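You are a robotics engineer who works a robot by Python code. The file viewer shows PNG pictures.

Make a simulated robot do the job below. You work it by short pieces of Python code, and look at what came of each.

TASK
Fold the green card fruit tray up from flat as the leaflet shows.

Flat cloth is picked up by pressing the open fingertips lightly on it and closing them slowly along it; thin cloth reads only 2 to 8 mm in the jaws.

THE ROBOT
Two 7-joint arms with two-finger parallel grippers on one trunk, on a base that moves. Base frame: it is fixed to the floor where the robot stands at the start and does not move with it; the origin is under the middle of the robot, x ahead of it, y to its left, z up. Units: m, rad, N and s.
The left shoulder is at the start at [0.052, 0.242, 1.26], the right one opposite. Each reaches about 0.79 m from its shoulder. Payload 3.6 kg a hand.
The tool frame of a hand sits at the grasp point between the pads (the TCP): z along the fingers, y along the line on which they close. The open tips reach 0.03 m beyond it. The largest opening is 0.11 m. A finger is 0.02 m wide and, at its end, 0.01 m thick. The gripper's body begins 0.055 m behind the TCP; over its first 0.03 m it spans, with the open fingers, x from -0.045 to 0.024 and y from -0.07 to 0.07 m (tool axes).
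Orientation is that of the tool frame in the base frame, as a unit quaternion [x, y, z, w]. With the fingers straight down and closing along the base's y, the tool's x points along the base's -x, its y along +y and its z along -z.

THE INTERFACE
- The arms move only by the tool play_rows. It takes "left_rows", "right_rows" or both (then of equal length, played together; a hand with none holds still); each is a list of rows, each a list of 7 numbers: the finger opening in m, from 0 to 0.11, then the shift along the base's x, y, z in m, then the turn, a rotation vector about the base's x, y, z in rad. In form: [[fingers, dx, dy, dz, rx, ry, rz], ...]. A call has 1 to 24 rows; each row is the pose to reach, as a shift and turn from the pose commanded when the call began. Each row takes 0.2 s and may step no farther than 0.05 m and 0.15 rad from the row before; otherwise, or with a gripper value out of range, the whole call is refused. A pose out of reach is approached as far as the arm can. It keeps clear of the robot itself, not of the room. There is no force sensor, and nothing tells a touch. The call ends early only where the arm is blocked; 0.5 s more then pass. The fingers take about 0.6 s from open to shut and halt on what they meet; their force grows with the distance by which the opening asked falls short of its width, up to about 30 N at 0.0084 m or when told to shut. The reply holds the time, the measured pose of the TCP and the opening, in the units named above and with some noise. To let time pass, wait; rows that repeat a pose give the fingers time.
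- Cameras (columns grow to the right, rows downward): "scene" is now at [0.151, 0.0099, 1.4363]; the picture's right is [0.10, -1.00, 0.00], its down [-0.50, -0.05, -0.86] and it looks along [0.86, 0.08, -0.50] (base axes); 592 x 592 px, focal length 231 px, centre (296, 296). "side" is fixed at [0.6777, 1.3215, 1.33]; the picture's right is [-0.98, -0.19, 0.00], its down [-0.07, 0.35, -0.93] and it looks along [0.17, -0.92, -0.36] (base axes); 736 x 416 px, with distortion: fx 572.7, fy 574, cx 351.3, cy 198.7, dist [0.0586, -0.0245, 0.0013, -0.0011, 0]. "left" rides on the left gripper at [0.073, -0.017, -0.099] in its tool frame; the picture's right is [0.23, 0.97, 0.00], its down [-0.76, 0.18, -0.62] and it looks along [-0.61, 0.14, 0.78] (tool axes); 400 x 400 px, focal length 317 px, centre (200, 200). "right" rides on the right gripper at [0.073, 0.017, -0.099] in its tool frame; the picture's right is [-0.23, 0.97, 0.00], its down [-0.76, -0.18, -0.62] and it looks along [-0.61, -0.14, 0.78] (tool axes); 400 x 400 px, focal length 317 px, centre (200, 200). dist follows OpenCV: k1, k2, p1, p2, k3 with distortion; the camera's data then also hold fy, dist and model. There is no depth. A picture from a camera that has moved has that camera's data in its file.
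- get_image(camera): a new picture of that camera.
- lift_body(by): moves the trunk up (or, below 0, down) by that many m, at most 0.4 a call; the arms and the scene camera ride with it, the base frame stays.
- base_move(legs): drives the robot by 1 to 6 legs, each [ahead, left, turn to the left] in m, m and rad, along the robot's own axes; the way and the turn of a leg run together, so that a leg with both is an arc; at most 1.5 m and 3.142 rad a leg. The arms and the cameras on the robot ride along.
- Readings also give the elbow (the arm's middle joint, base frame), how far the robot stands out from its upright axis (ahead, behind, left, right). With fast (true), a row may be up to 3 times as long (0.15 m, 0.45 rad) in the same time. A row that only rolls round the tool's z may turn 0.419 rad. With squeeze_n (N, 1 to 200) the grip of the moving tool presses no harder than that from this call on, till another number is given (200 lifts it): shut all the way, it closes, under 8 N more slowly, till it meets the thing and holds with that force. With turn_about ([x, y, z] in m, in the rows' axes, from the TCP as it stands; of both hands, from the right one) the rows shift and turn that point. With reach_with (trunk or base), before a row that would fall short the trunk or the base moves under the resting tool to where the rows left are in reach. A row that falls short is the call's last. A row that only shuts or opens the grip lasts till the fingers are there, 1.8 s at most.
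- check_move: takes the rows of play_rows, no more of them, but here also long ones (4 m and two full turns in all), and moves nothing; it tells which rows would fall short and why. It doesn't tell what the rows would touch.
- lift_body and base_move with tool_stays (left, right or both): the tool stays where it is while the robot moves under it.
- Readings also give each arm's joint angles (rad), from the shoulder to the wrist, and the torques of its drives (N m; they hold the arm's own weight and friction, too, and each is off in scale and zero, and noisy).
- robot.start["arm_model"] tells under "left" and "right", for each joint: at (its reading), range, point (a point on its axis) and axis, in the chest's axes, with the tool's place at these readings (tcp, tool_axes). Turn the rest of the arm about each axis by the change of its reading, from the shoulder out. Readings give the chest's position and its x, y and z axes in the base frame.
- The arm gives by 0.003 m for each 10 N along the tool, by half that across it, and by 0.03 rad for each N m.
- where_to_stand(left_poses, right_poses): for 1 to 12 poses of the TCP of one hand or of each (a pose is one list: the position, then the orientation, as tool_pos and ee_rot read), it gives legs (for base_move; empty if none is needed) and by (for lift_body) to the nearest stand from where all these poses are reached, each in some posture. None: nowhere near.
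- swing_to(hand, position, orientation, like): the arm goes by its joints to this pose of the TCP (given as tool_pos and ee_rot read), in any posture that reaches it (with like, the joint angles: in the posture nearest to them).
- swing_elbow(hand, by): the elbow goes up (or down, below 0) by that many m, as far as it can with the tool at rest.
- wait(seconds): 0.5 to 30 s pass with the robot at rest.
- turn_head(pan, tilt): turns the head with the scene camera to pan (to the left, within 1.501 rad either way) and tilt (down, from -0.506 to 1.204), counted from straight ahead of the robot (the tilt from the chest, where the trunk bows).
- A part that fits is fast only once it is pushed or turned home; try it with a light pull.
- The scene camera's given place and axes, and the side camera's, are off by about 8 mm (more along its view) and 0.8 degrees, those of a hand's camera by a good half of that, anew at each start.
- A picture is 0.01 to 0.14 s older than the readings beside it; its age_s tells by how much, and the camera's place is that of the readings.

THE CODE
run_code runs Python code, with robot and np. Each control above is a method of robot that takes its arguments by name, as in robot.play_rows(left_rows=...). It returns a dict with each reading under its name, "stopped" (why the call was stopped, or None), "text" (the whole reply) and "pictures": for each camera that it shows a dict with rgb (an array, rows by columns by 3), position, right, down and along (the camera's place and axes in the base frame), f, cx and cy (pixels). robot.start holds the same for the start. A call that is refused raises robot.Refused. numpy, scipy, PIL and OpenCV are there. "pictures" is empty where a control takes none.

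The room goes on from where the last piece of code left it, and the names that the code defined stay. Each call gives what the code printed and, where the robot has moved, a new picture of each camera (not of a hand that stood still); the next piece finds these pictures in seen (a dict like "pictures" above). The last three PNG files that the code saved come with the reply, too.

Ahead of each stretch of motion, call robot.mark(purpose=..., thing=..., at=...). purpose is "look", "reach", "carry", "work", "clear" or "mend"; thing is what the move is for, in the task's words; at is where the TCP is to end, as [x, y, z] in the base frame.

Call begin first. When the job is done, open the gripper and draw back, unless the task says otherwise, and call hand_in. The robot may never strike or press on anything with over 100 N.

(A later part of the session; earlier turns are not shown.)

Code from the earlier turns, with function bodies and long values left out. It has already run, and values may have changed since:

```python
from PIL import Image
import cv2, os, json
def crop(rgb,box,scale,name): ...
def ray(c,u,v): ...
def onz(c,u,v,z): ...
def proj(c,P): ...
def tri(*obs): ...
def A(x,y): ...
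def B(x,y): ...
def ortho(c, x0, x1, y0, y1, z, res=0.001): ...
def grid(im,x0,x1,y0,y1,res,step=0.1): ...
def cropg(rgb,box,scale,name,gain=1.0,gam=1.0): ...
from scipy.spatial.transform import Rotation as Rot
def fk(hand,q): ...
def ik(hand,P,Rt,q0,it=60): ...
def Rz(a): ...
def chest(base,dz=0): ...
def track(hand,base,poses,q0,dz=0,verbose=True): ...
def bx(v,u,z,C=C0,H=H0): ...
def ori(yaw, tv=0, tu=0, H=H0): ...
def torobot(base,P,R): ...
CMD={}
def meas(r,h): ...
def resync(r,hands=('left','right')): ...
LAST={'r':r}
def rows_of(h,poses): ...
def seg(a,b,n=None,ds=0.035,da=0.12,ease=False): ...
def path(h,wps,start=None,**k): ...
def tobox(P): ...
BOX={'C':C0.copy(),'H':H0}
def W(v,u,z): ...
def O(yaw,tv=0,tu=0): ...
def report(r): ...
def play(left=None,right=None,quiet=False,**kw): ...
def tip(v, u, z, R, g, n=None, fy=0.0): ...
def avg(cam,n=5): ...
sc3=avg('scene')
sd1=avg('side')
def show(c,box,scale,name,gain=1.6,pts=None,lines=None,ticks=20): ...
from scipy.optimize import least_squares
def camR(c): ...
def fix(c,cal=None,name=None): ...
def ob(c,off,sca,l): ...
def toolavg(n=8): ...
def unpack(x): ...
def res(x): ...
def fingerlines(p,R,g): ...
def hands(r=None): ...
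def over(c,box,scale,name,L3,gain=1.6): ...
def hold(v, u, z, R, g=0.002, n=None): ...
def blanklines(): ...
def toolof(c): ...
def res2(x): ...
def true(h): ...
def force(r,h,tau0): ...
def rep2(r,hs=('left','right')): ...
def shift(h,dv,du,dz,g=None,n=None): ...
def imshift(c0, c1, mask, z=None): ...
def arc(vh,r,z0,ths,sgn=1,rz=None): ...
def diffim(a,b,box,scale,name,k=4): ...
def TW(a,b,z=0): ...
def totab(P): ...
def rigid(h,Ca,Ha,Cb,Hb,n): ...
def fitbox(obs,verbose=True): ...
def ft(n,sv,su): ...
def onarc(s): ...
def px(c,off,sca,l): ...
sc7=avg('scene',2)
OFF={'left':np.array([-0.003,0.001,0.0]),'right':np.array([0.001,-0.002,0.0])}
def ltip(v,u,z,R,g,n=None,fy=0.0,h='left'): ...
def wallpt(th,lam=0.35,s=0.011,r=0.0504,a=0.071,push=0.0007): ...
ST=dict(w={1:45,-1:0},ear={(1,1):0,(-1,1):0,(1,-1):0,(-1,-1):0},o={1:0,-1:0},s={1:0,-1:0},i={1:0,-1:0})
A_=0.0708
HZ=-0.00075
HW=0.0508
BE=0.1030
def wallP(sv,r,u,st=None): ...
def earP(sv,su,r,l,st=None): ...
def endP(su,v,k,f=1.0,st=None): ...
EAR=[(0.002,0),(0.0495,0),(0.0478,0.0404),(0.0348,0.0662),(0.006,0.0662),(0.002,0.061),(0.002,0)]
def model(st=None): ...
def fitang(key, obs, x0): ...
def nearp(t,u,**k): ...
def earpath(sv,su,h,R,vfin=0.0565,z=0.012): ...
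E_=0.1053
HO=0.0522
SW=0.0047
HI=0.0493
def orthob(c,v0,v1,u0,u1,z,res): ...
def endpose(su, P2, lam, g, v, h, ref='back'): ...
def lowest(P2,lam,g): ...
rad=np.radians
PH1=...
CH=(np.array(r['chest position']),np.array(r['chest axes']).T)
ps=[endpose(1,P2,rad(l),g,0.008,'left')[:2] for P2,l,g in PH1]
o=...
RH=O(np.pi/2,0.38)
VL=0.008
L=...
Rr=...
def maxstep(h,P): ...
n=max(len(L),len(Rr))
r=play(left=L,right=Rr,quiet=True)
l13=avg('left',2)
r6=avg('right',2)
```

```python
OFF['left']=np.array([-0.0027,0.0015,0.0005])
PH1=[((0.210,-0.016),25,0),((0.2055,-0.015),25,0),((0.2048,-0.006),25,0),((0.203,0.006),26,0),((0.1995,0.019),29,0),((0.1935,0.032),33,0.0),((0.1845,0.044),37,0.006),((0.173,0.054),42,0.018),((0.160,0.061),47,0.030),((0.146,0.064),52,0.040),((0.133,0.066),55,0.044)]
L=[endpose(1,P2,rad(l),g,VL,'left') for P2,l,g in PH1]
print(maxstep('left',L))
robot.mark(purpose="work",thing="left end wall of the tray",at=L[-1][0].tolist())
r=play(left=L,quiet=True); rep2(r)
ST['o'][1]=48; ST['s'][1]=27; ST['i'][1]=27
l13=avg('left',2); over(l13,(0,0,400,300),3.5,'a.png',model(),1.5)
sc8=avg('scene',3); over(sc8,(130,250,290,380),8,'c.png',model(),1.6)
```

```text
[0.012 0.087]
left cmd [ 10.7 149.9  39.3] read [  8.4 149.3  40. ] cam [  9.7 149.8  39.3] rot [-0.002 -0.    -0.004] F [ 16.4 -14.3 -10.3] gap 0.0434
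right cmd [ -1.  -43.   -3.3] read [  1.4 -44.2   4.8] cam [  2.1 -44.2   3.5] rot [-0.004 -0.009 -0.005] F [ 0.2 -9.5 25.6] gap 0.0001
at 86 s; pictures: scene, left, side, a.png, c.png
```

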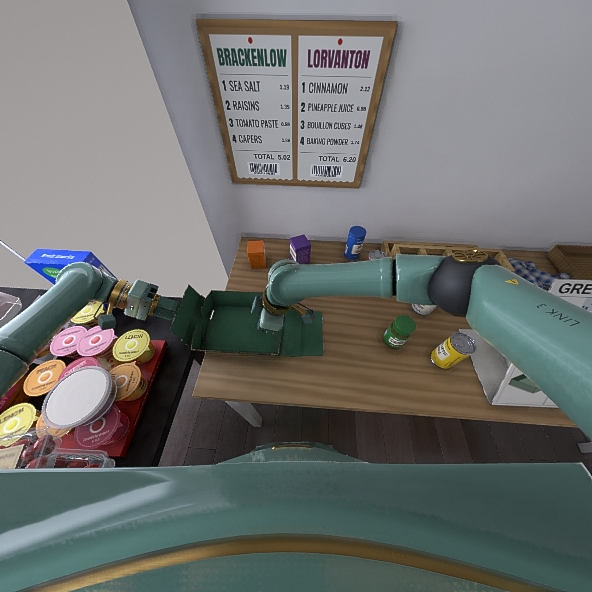

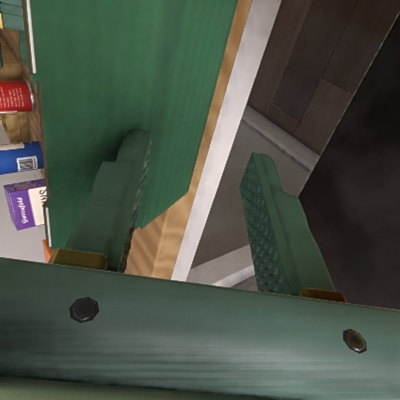

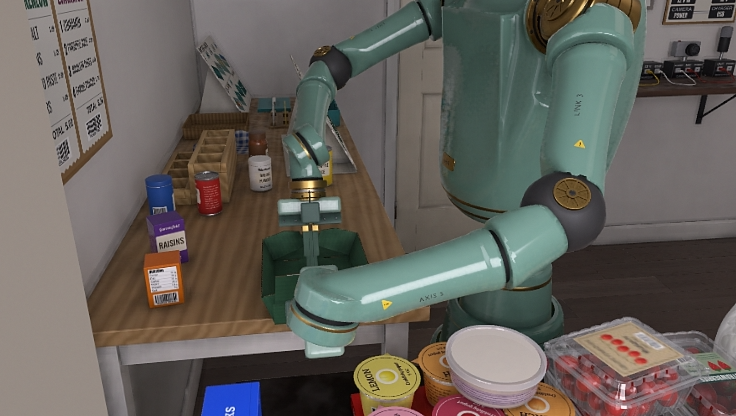

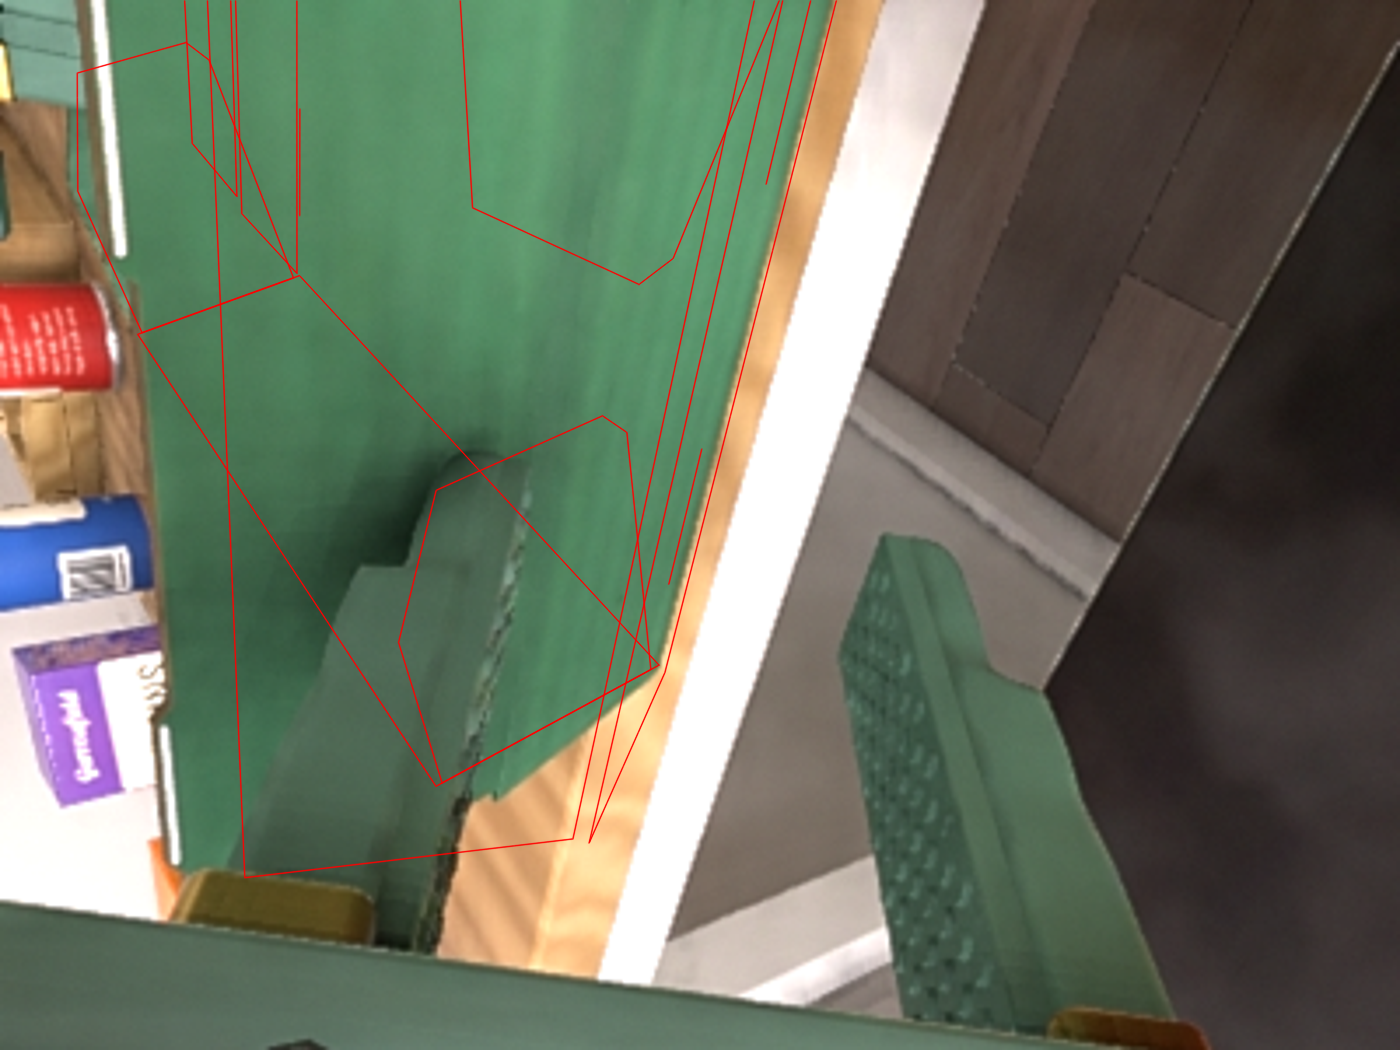

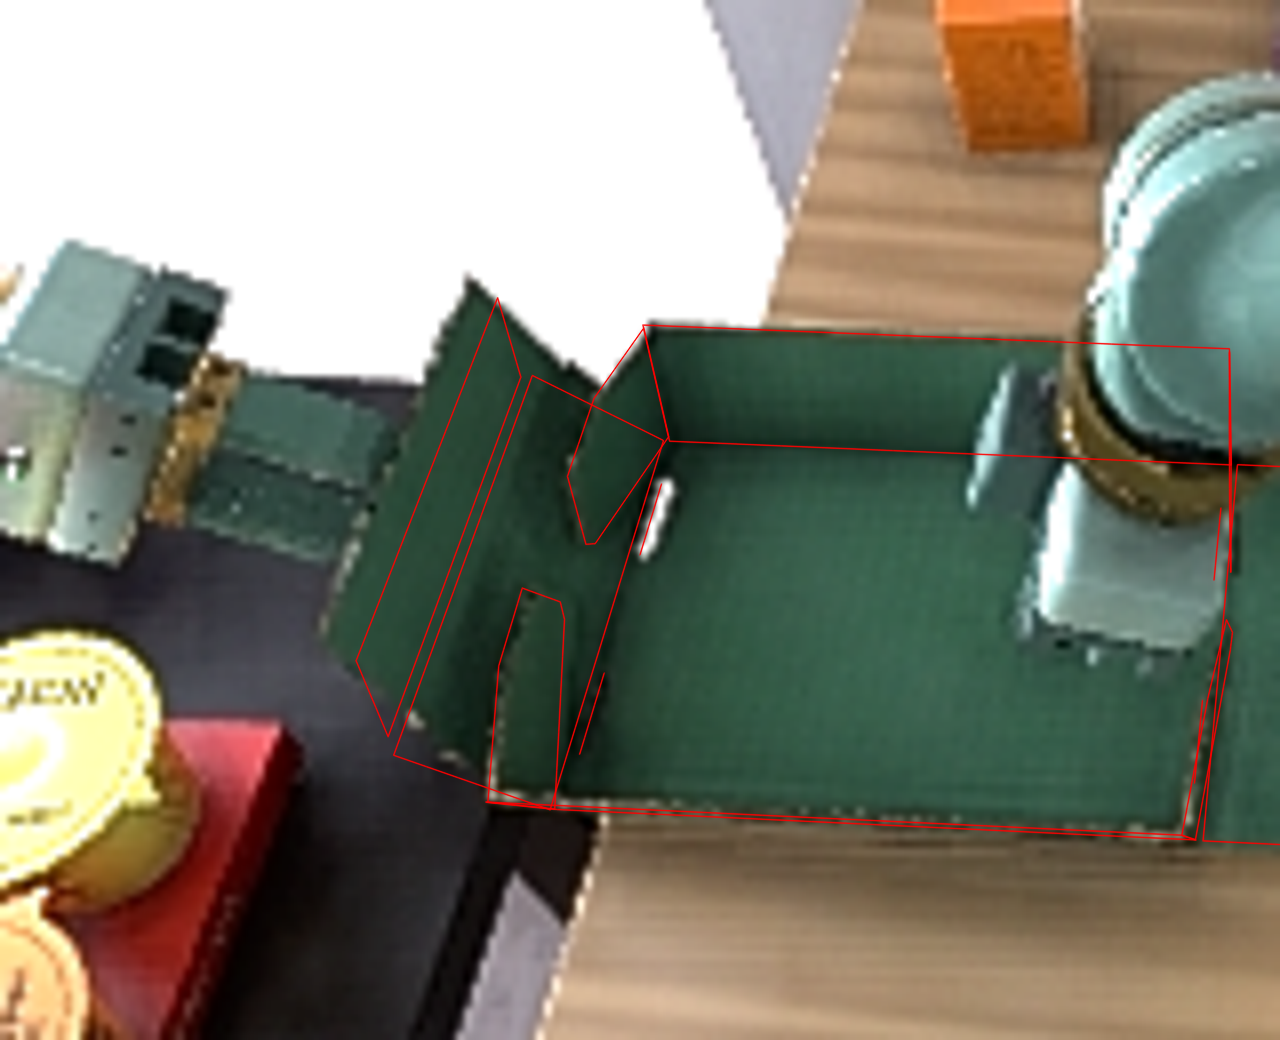

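```python
def fitend(su,obs,x0):
    def rs(x):
        import copy
        st=copy.deepcopy(ST); st['o'][su]=x[0]; st['s'][su]=st['i'][su]=x[1]/2
        return np.concatenate([proj(fix(c),W(*endP(su,*a,st=st)))[0]-[u,v] for c,a,u,v in obs])
    s=least_squares(rs,x0); ST['o'][su]=s.x[0]; ST['s'][su]=ST['i'][su]=s.x[1]/2; print(np.round(s.x,1),np.round(s.fun,1))
fitend(1,[(l13,(.071,0,1),497/3.5,798/3.5),(sc8,(.065,2,1),130+470/8,250+274/8),(sc8,(-.065,2,1),130+322/8,250+635/8)],[60,20])
VL=0.004
PH2=[((0.121,0.073),56,0.044),((0.109,0.078),56,0.044),((0.097,0.081),56,0.044),((0.086,0.083),56,0.044),((0.0768,0.0835),56,0.044)]
L=[endpose(1,P2,rad(l),g,VL,'left') for P2,l,g in PH2]
robot.mark(purpose="work",thing="left end wall of the tray",at=L[-1][0].tolist())
r=play(left=L,quiet=True); rep2(r)
ST['o'][1]=89; ST['s'][1]=ST['i'][1]=25
l13=avg('left',2); over(l13,(0,0,400,300),3.5,'a.png',model()[-2:]+model()[5:7],1.5)
sc8=avg('scene',3); over(sc8,(130,250,290,380),8,'c.png',model(),1.6)
show(sc8,(170,270,250,370),12,'b.png',2.2)
```

```text
[67.5 11. ] [-0.2  0.2  0.   0.6  0.1  1.1]
left cmd [ 6.7 93.2 56.5] read [ 6.7 93.6 57.1] cam [ 6.1 94.8 56.3] rot [-0.    -0.003 -0.004] F [ 17.9 -15.3  -9.7] gap 0.0433
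right cmd [ -1.  -43.   -3.3] read [  1.4 -44.2   4.8] cam [  2.  -44.2   3.5] rot [-0.004 -0.009 -0.005] F [  0.2 -10.   26.7] gap 0.0001
at 87 s; pictures: scene, left, side, a.png, c.png, b.png
```

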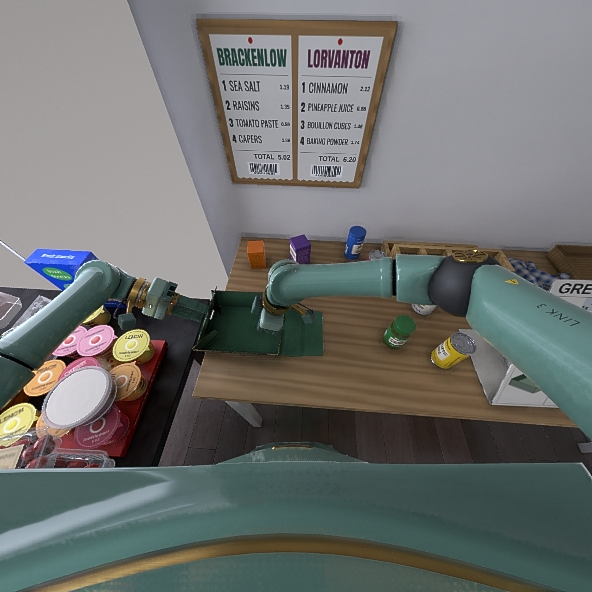

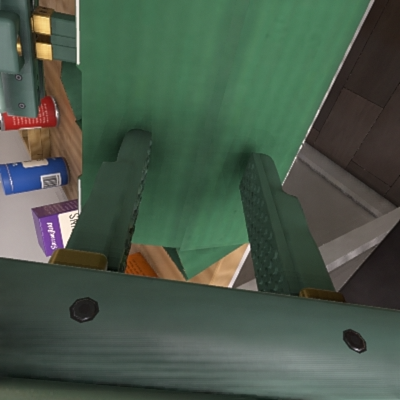

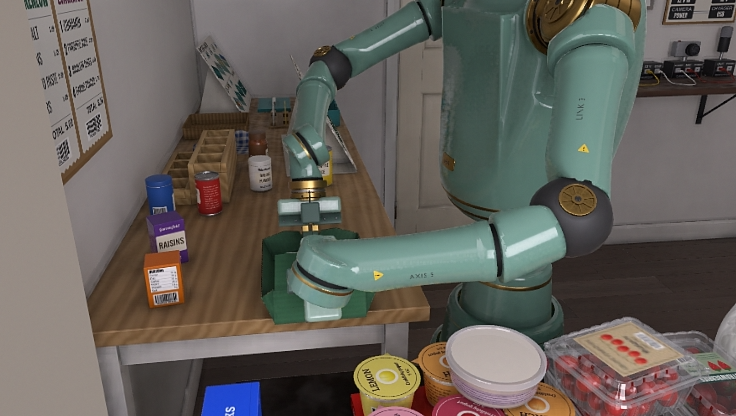

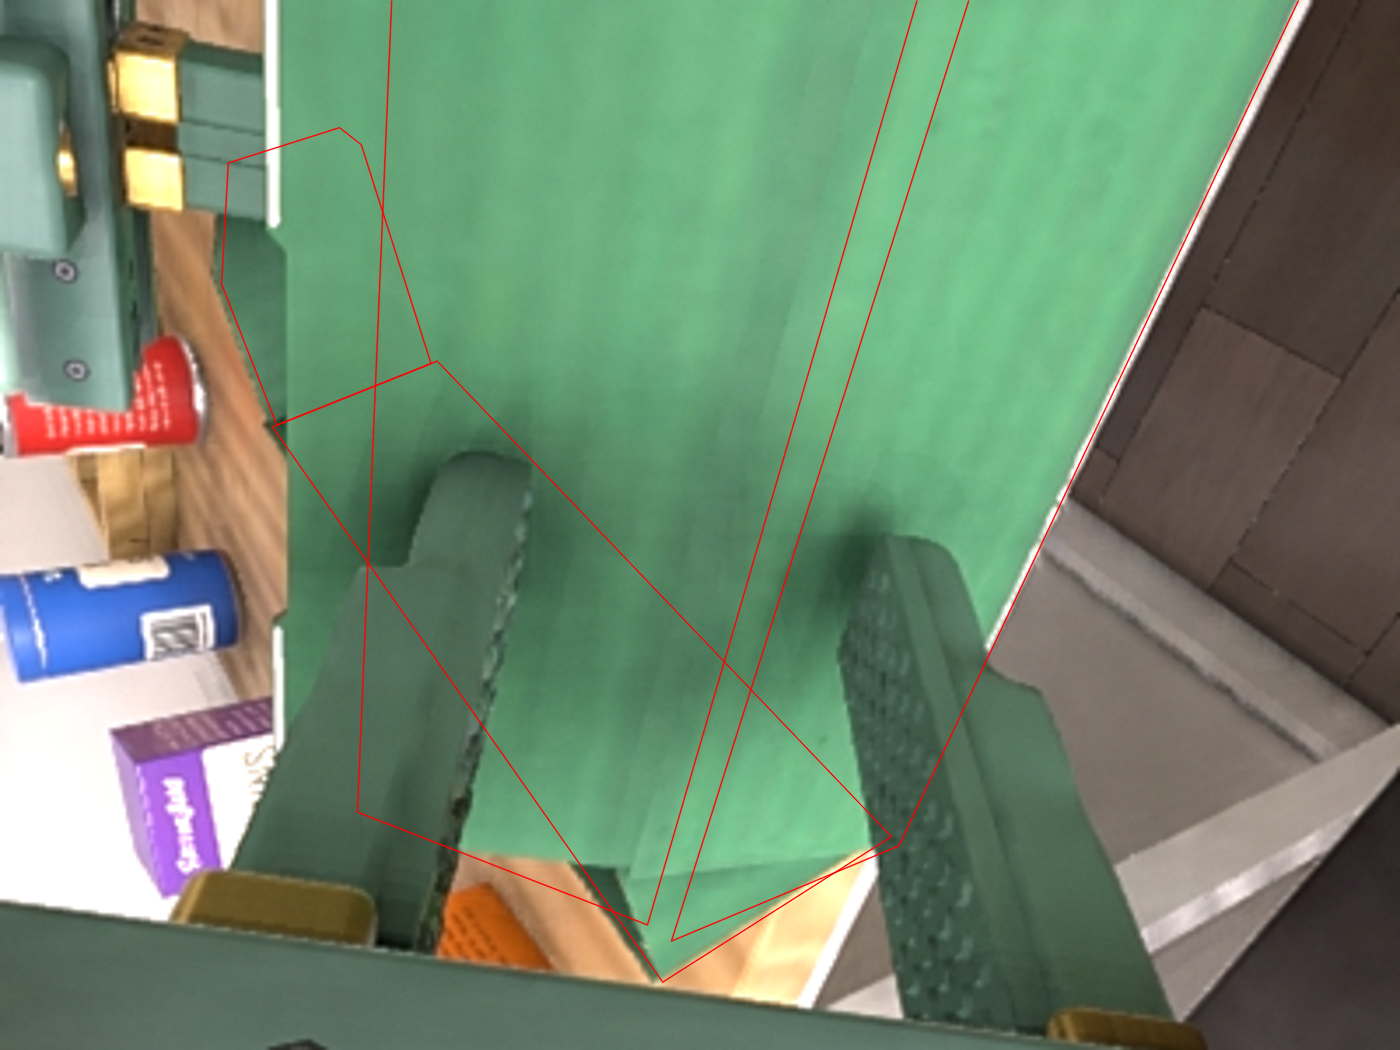

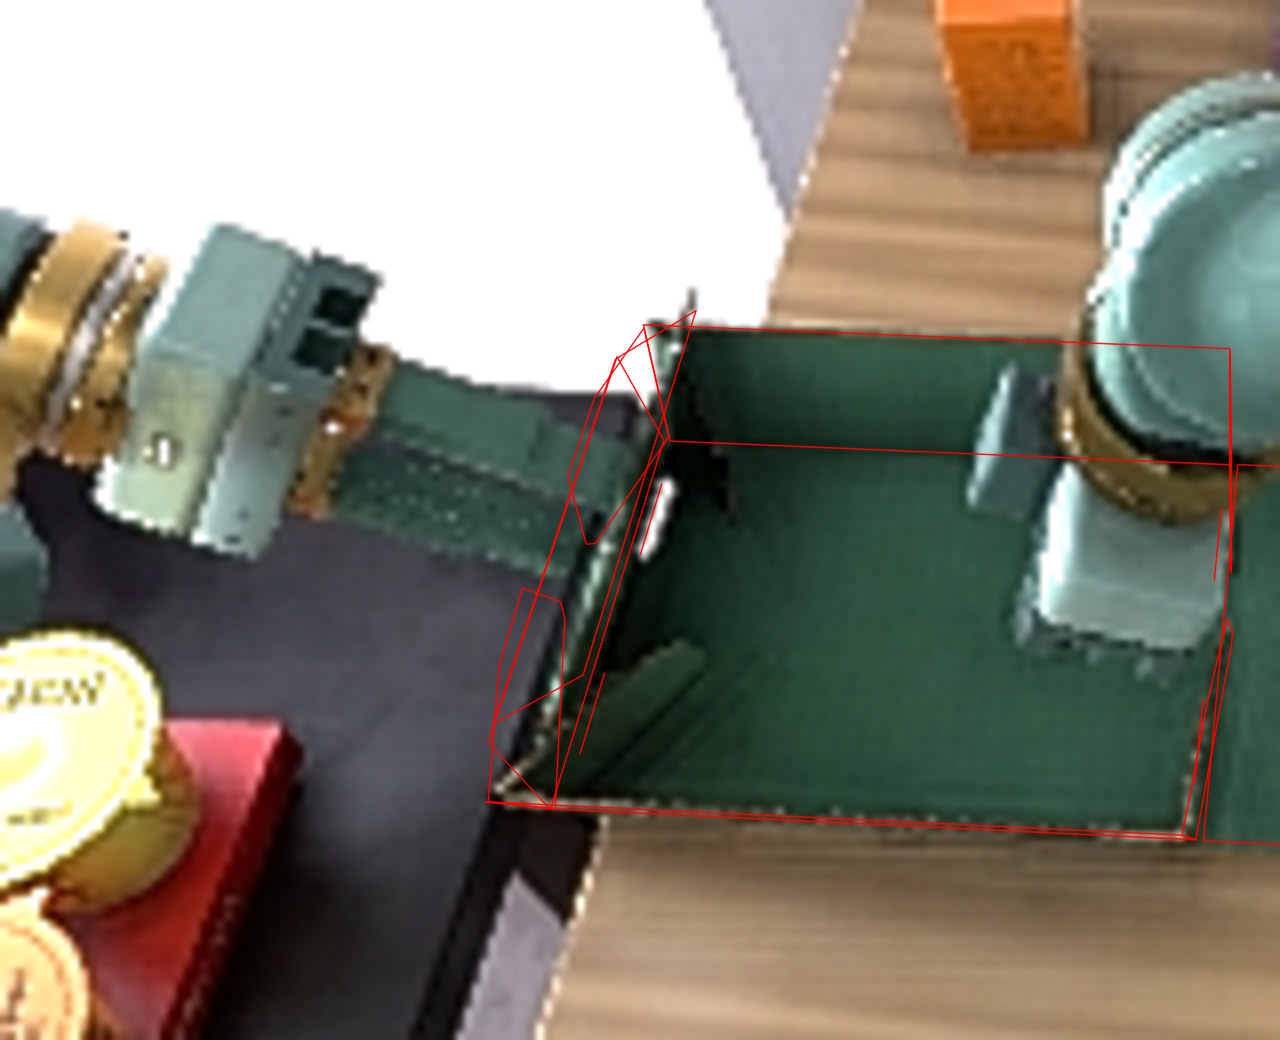

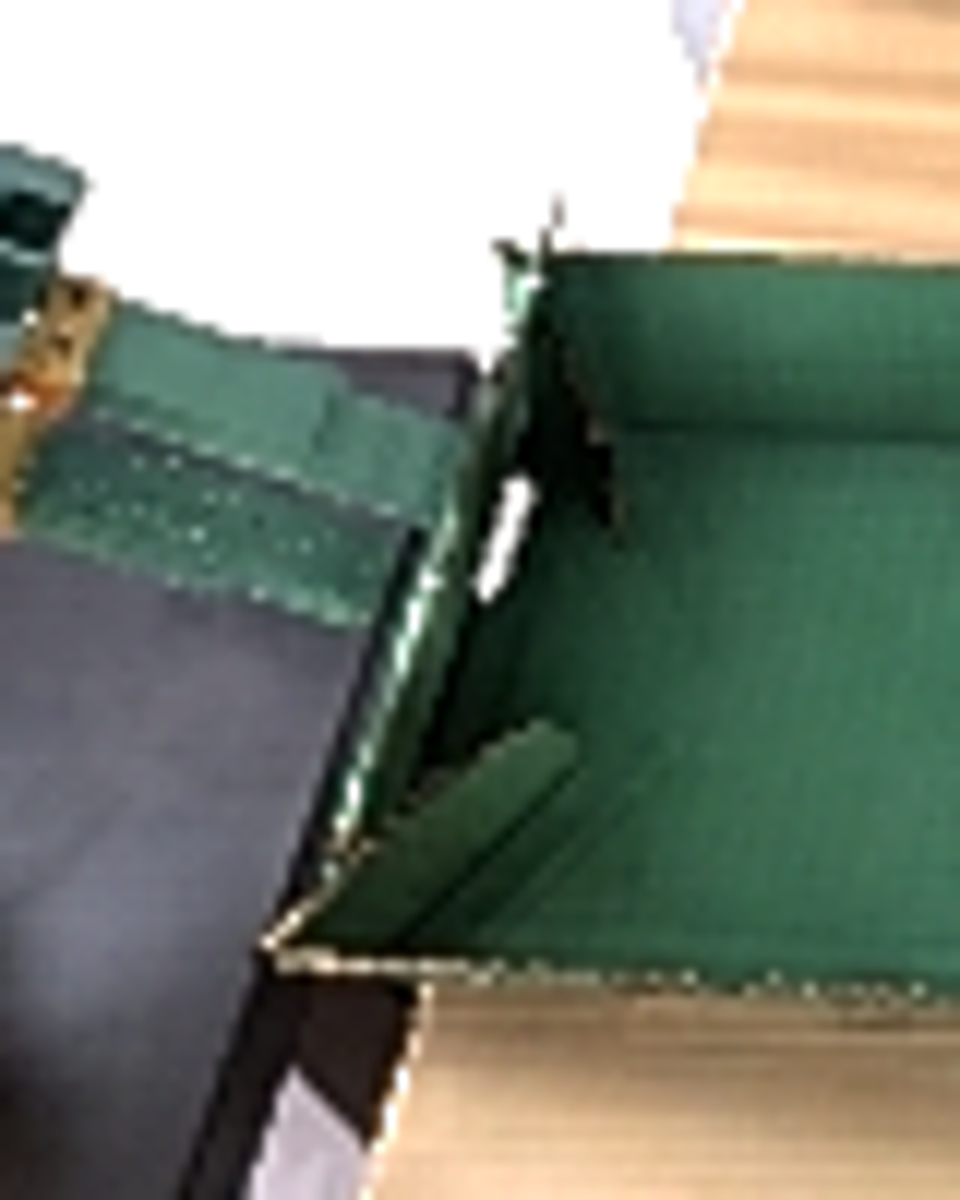

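```python
fitend(1,[(l13,(.071,0,1),628/3.5,880/3.5),(sc8,(.065,2,1),130+692/8,250+290/8),(l13,(.0227,2,1),287/3.5,612/3.5),(l13,(-.0227,2,1),286/3.5,250/3.5)],[100,25])
fitang([('ear',(-1,1))],[(sc8,lambda st:earP(-1,1,.006,.0662,st),130+703/8,250+657/8),(sc8,lambda st:earP(-1,1,.0348,.0662,st),130+683/8,250+641/8)],[125])
fitang([('ear',(1,1))],[(sc8,lambda st:earP(1,1,.006,.0662,st),130+730/8,250+517/8),(sc8,lambda st:earP(1,1,.0348,.0662,st),130+722/8,250+455/8)],[125])
over(l13,(0,0,400,300),3.5,'a.png',model()[-2:]+model()[5:7],1.5)
over(sc8,(170,270,250,370),12,'b.png',model(),2.2)
sd8=avg('side',3); over(sd8,(245,215,395,340),8,'c.png',model(),1.8)
```

```text
[105.2  10.8] [ 1.6 -1.9 -1.2  0.1  1.7 -0.9  1.4  1.8]
[('ear', (-1, 1))] [131.1] [ 0.4 -0.  -1.   0.6]
[('ear', (1, 1))] [128.4] [ 0.5  0.7 -0.2  0. ]
at 87 s; pictures: a.png, b.png, c.png
```

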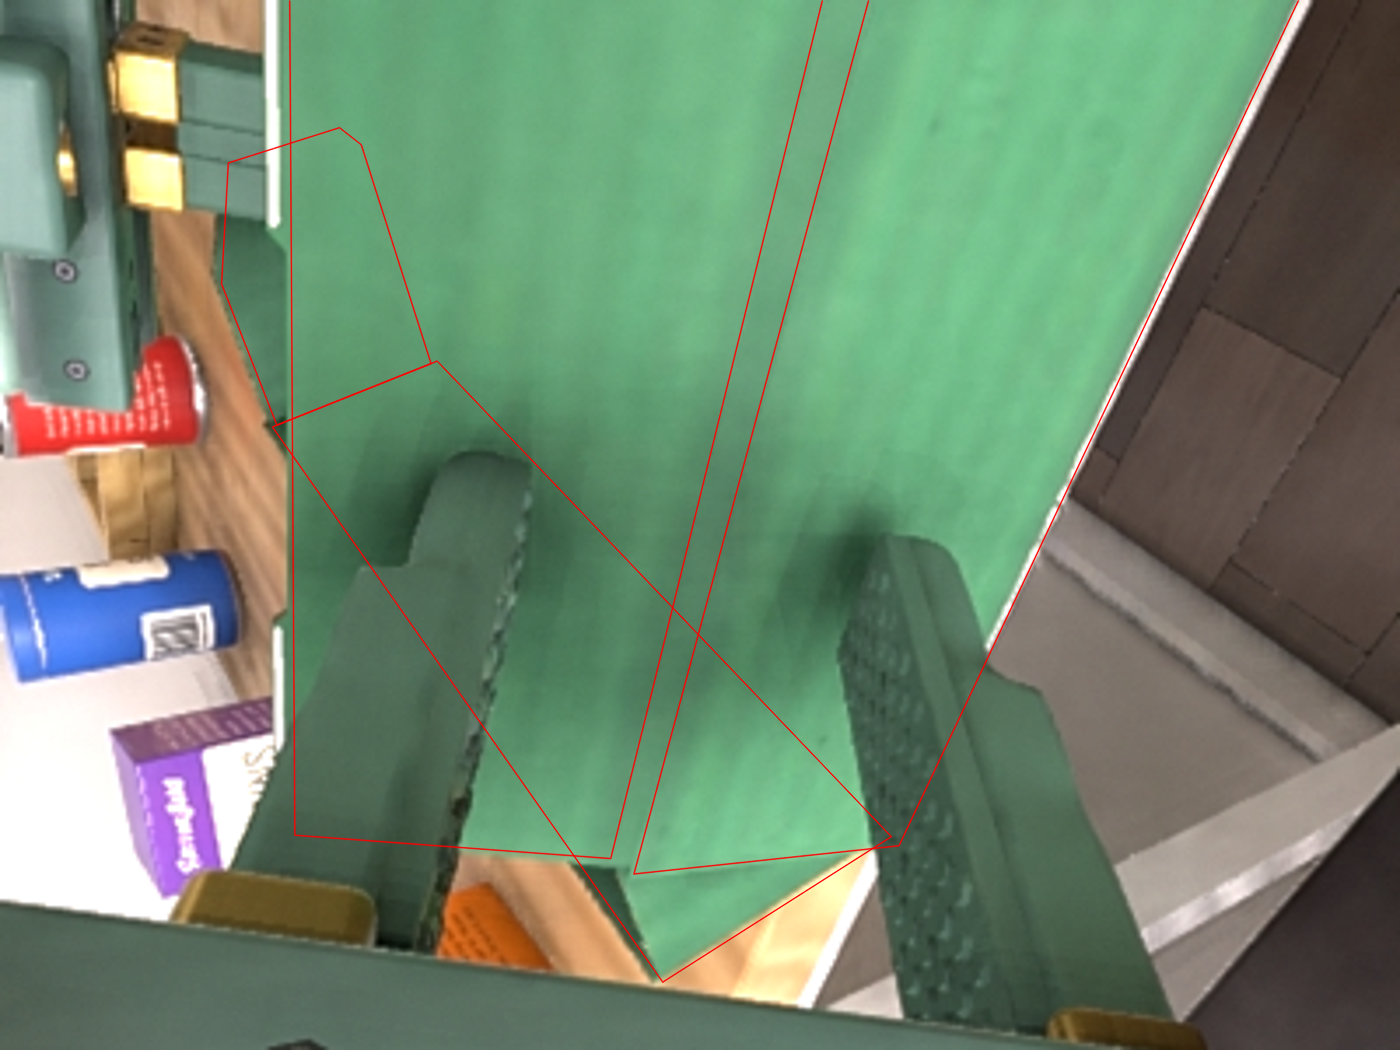

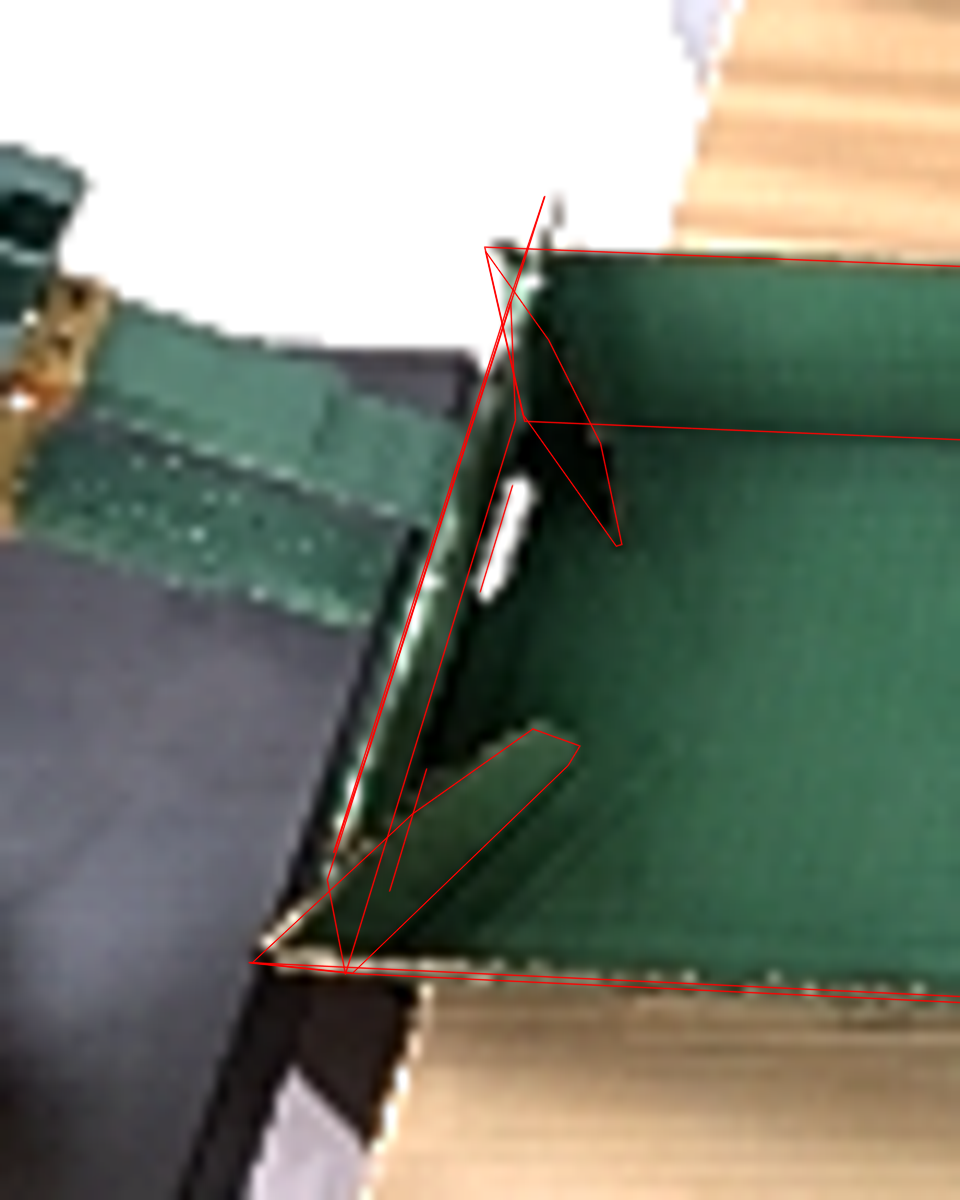

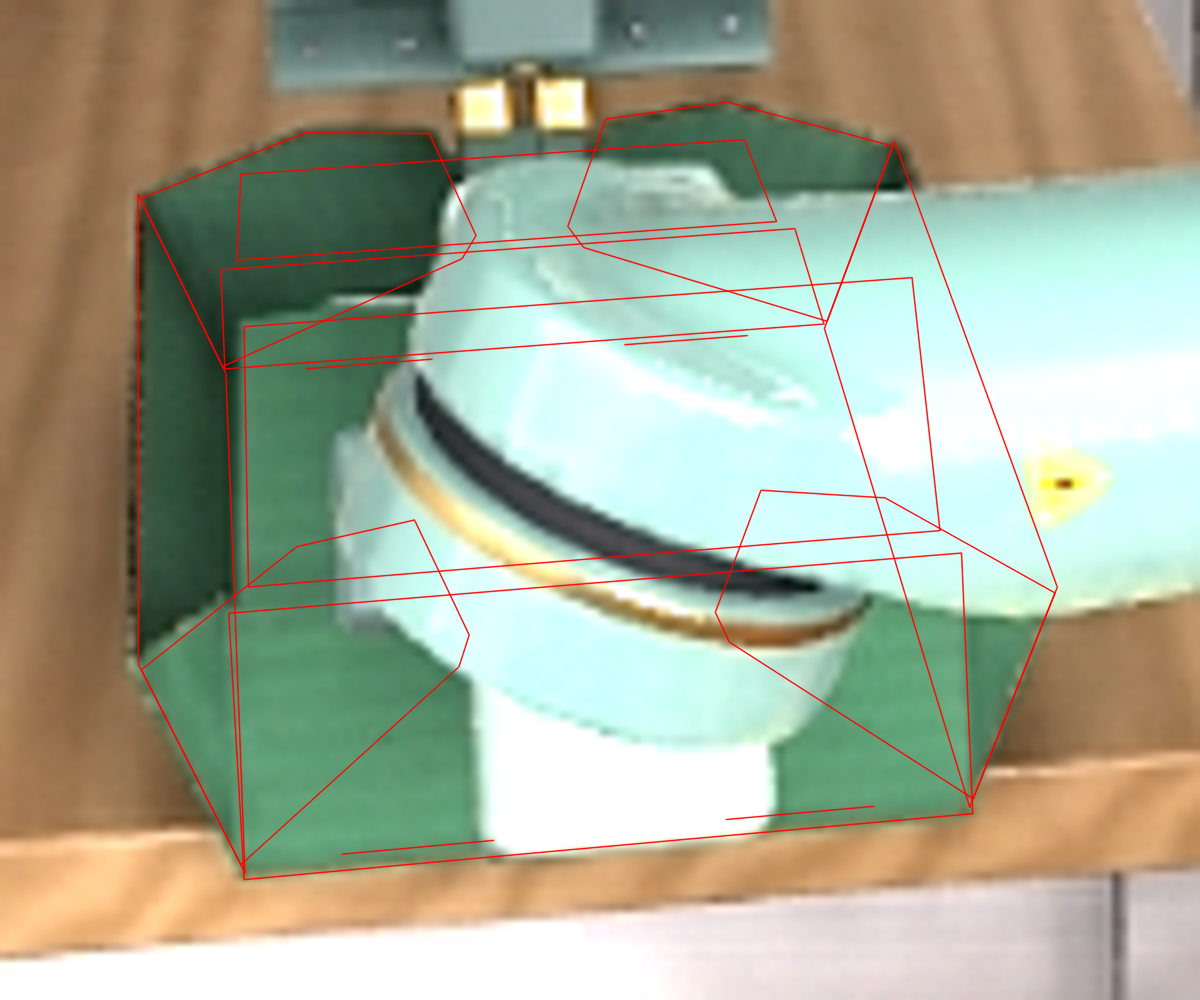

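```python
VL=0.0
def midpose(su,m,lam,g,v,h): return ltip(v,su*m[0],m[1],O(0,-su*lam),g,None,0,h)
L=[endpose(1,P2,rad(l),g,VL,'left') for P2,l,g in [((0.094,0.085),55,0.042),((0.116,0.084),53,0.038),((0.139,0.078),50,0.034),((0.160,0.071),47,0.03),((0.180,0.074),43,0.03),((0.193,0.088),40,0.03)]]+[midpose(1,(0.194,0.090),rad(38),0.03,VL,'left'),midpose(1,(0.183,0.095),rad(37),0.03,VL,'left')]
print(maxstep('left',L))
robot.mark(purpose="mend",thing="left inner wall of the tray",at=L[-1][0].tolist())
r=play(left=L,quiet=True); rep2(r)
ST['o'][1]=50; ST['s'][1]=ST['i'][1]=1.5; ST['ear'][(1,1)]=ST['ear'][(-1,1)]=88
l13=avg('left',2); over(l13,(0,0,400,300),3.5,'a.png',model()[-2:],1.5)
sc8=avg('scene',3); over(sc8,(130,250,290,380),8,'c.png',model(),1.6)
```

```text
[0.027 0.07 ]
left cmd [  2.7 181.5  94.5] read [  0.3 181.3  94. ] cam [  0.1 181.1  93.8] rot [-0.001  0.    -0.001] F [ 19.6 -16.9 -12. ] gap 0.0298
right cmd [ -1.  -43.   -3.3] read [  1.3 -44.    4.9] cam [  0.4 -45.8   3.6] rot [ 0.002 -0.006 -0.005] F [ 0.2 -8.1 25.8] gap 0.0001
at 89 s; pictures: scene, left, side, a.png, c.png
```

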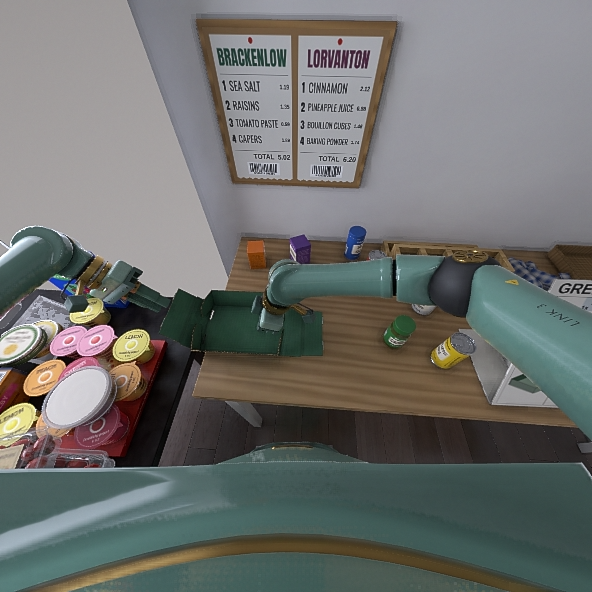

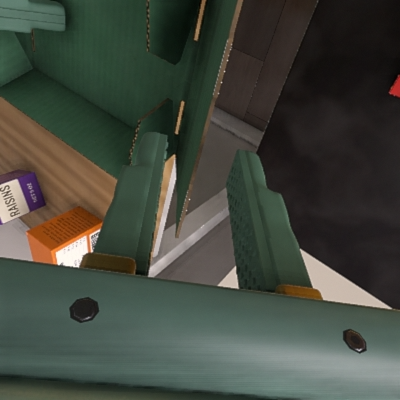

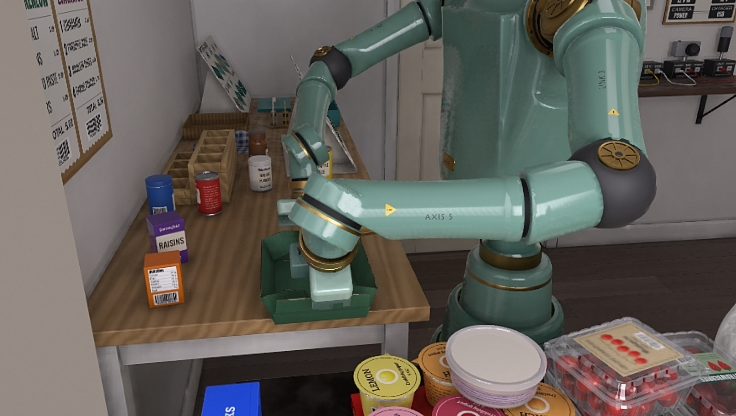

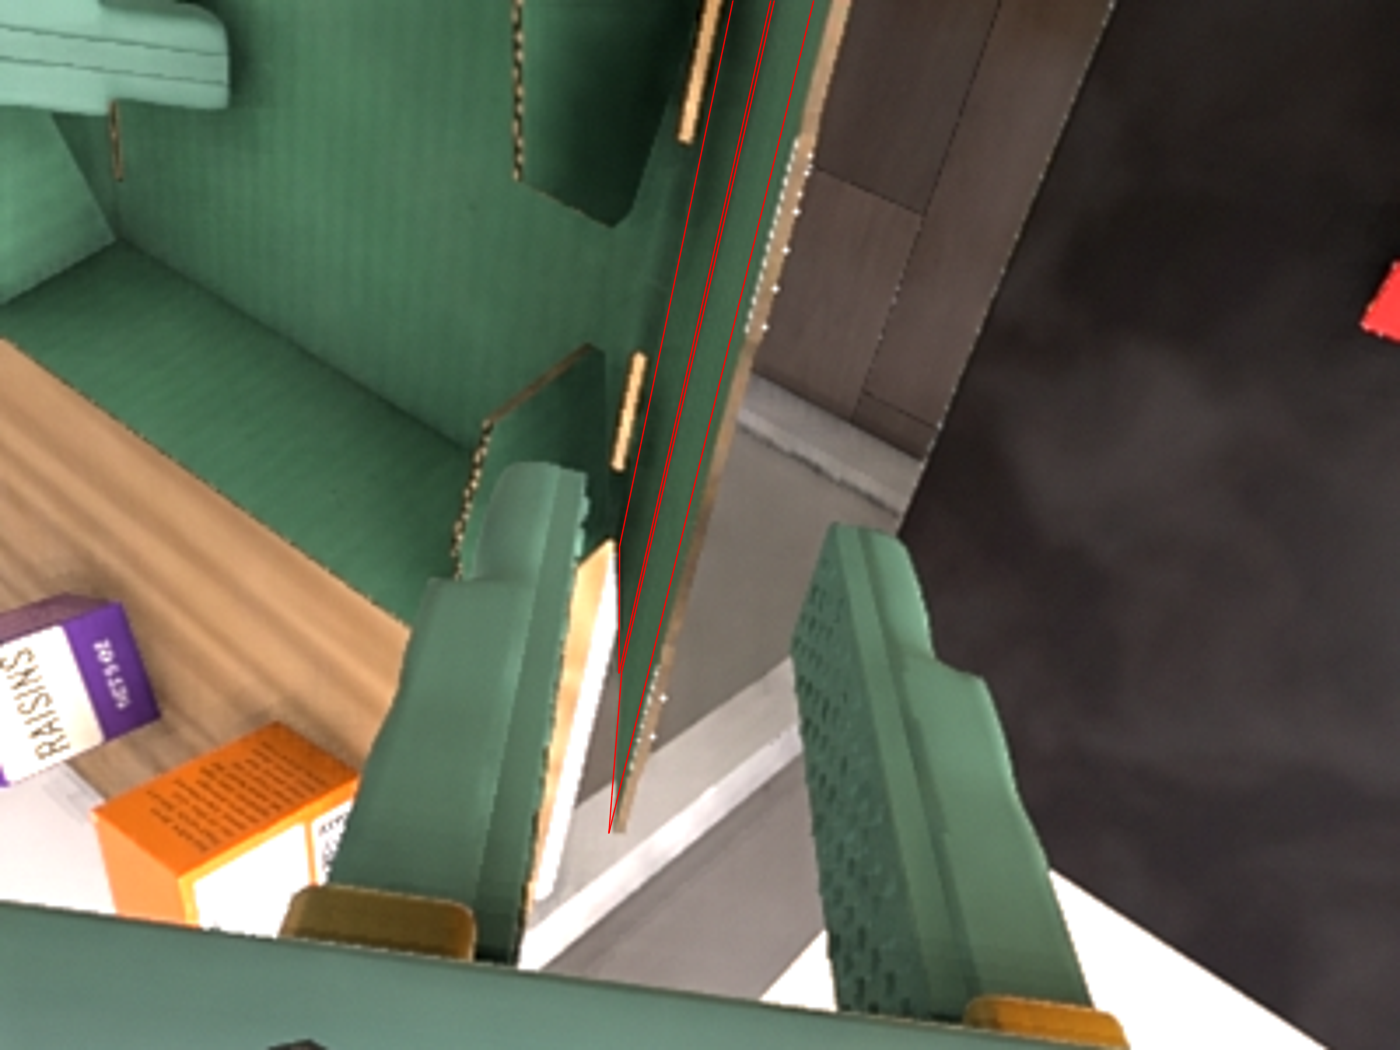

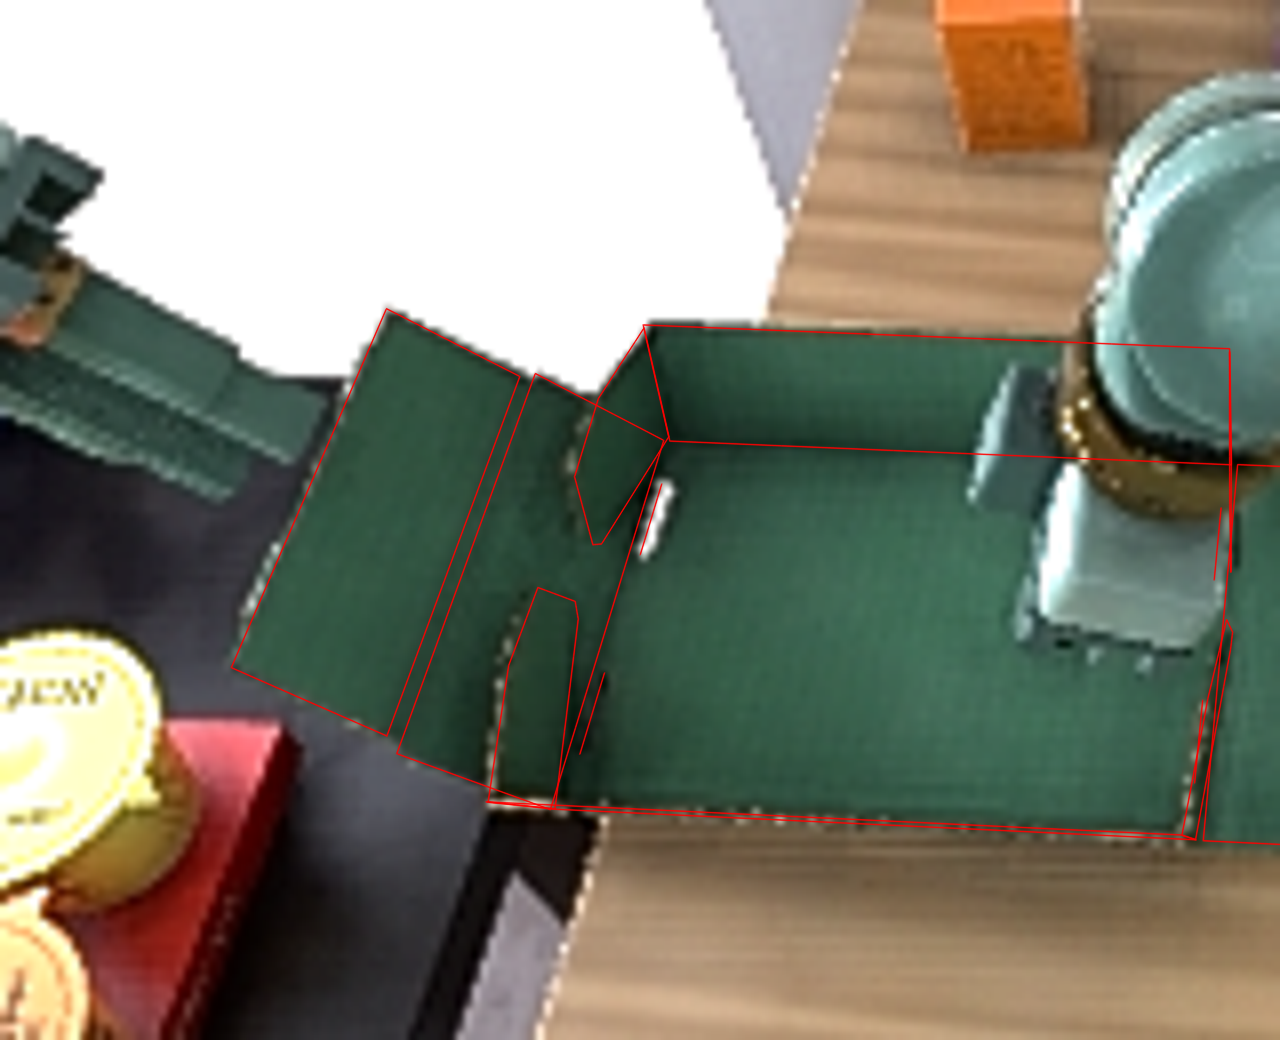

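```python
cs=avg('scene',4); cd=avg('side',4); cl=avg('left',4)
show(cs,(150,250,350,400),6,'a.png'); show(cd,(215,190,455,380),5,'b.png'); show(cl,(0,0,400,400),2.5,'c.png')
print(HO,SW,HI,E_,HZ,BE,HW,A_,EAR)
```

```text
0.0522 0.0047 0.0493 0.1053 -0.00075 0.103 0.0508 0.0708 [(0.002, 0), (0.0495, 0), (0.0478, 0.0404), (0.0348, 0.0662), (0.006, 0.0662), (0.002, 0.061), (0.002, 0)]
at 89 s; pictures: a.png, b.png, c.png
```

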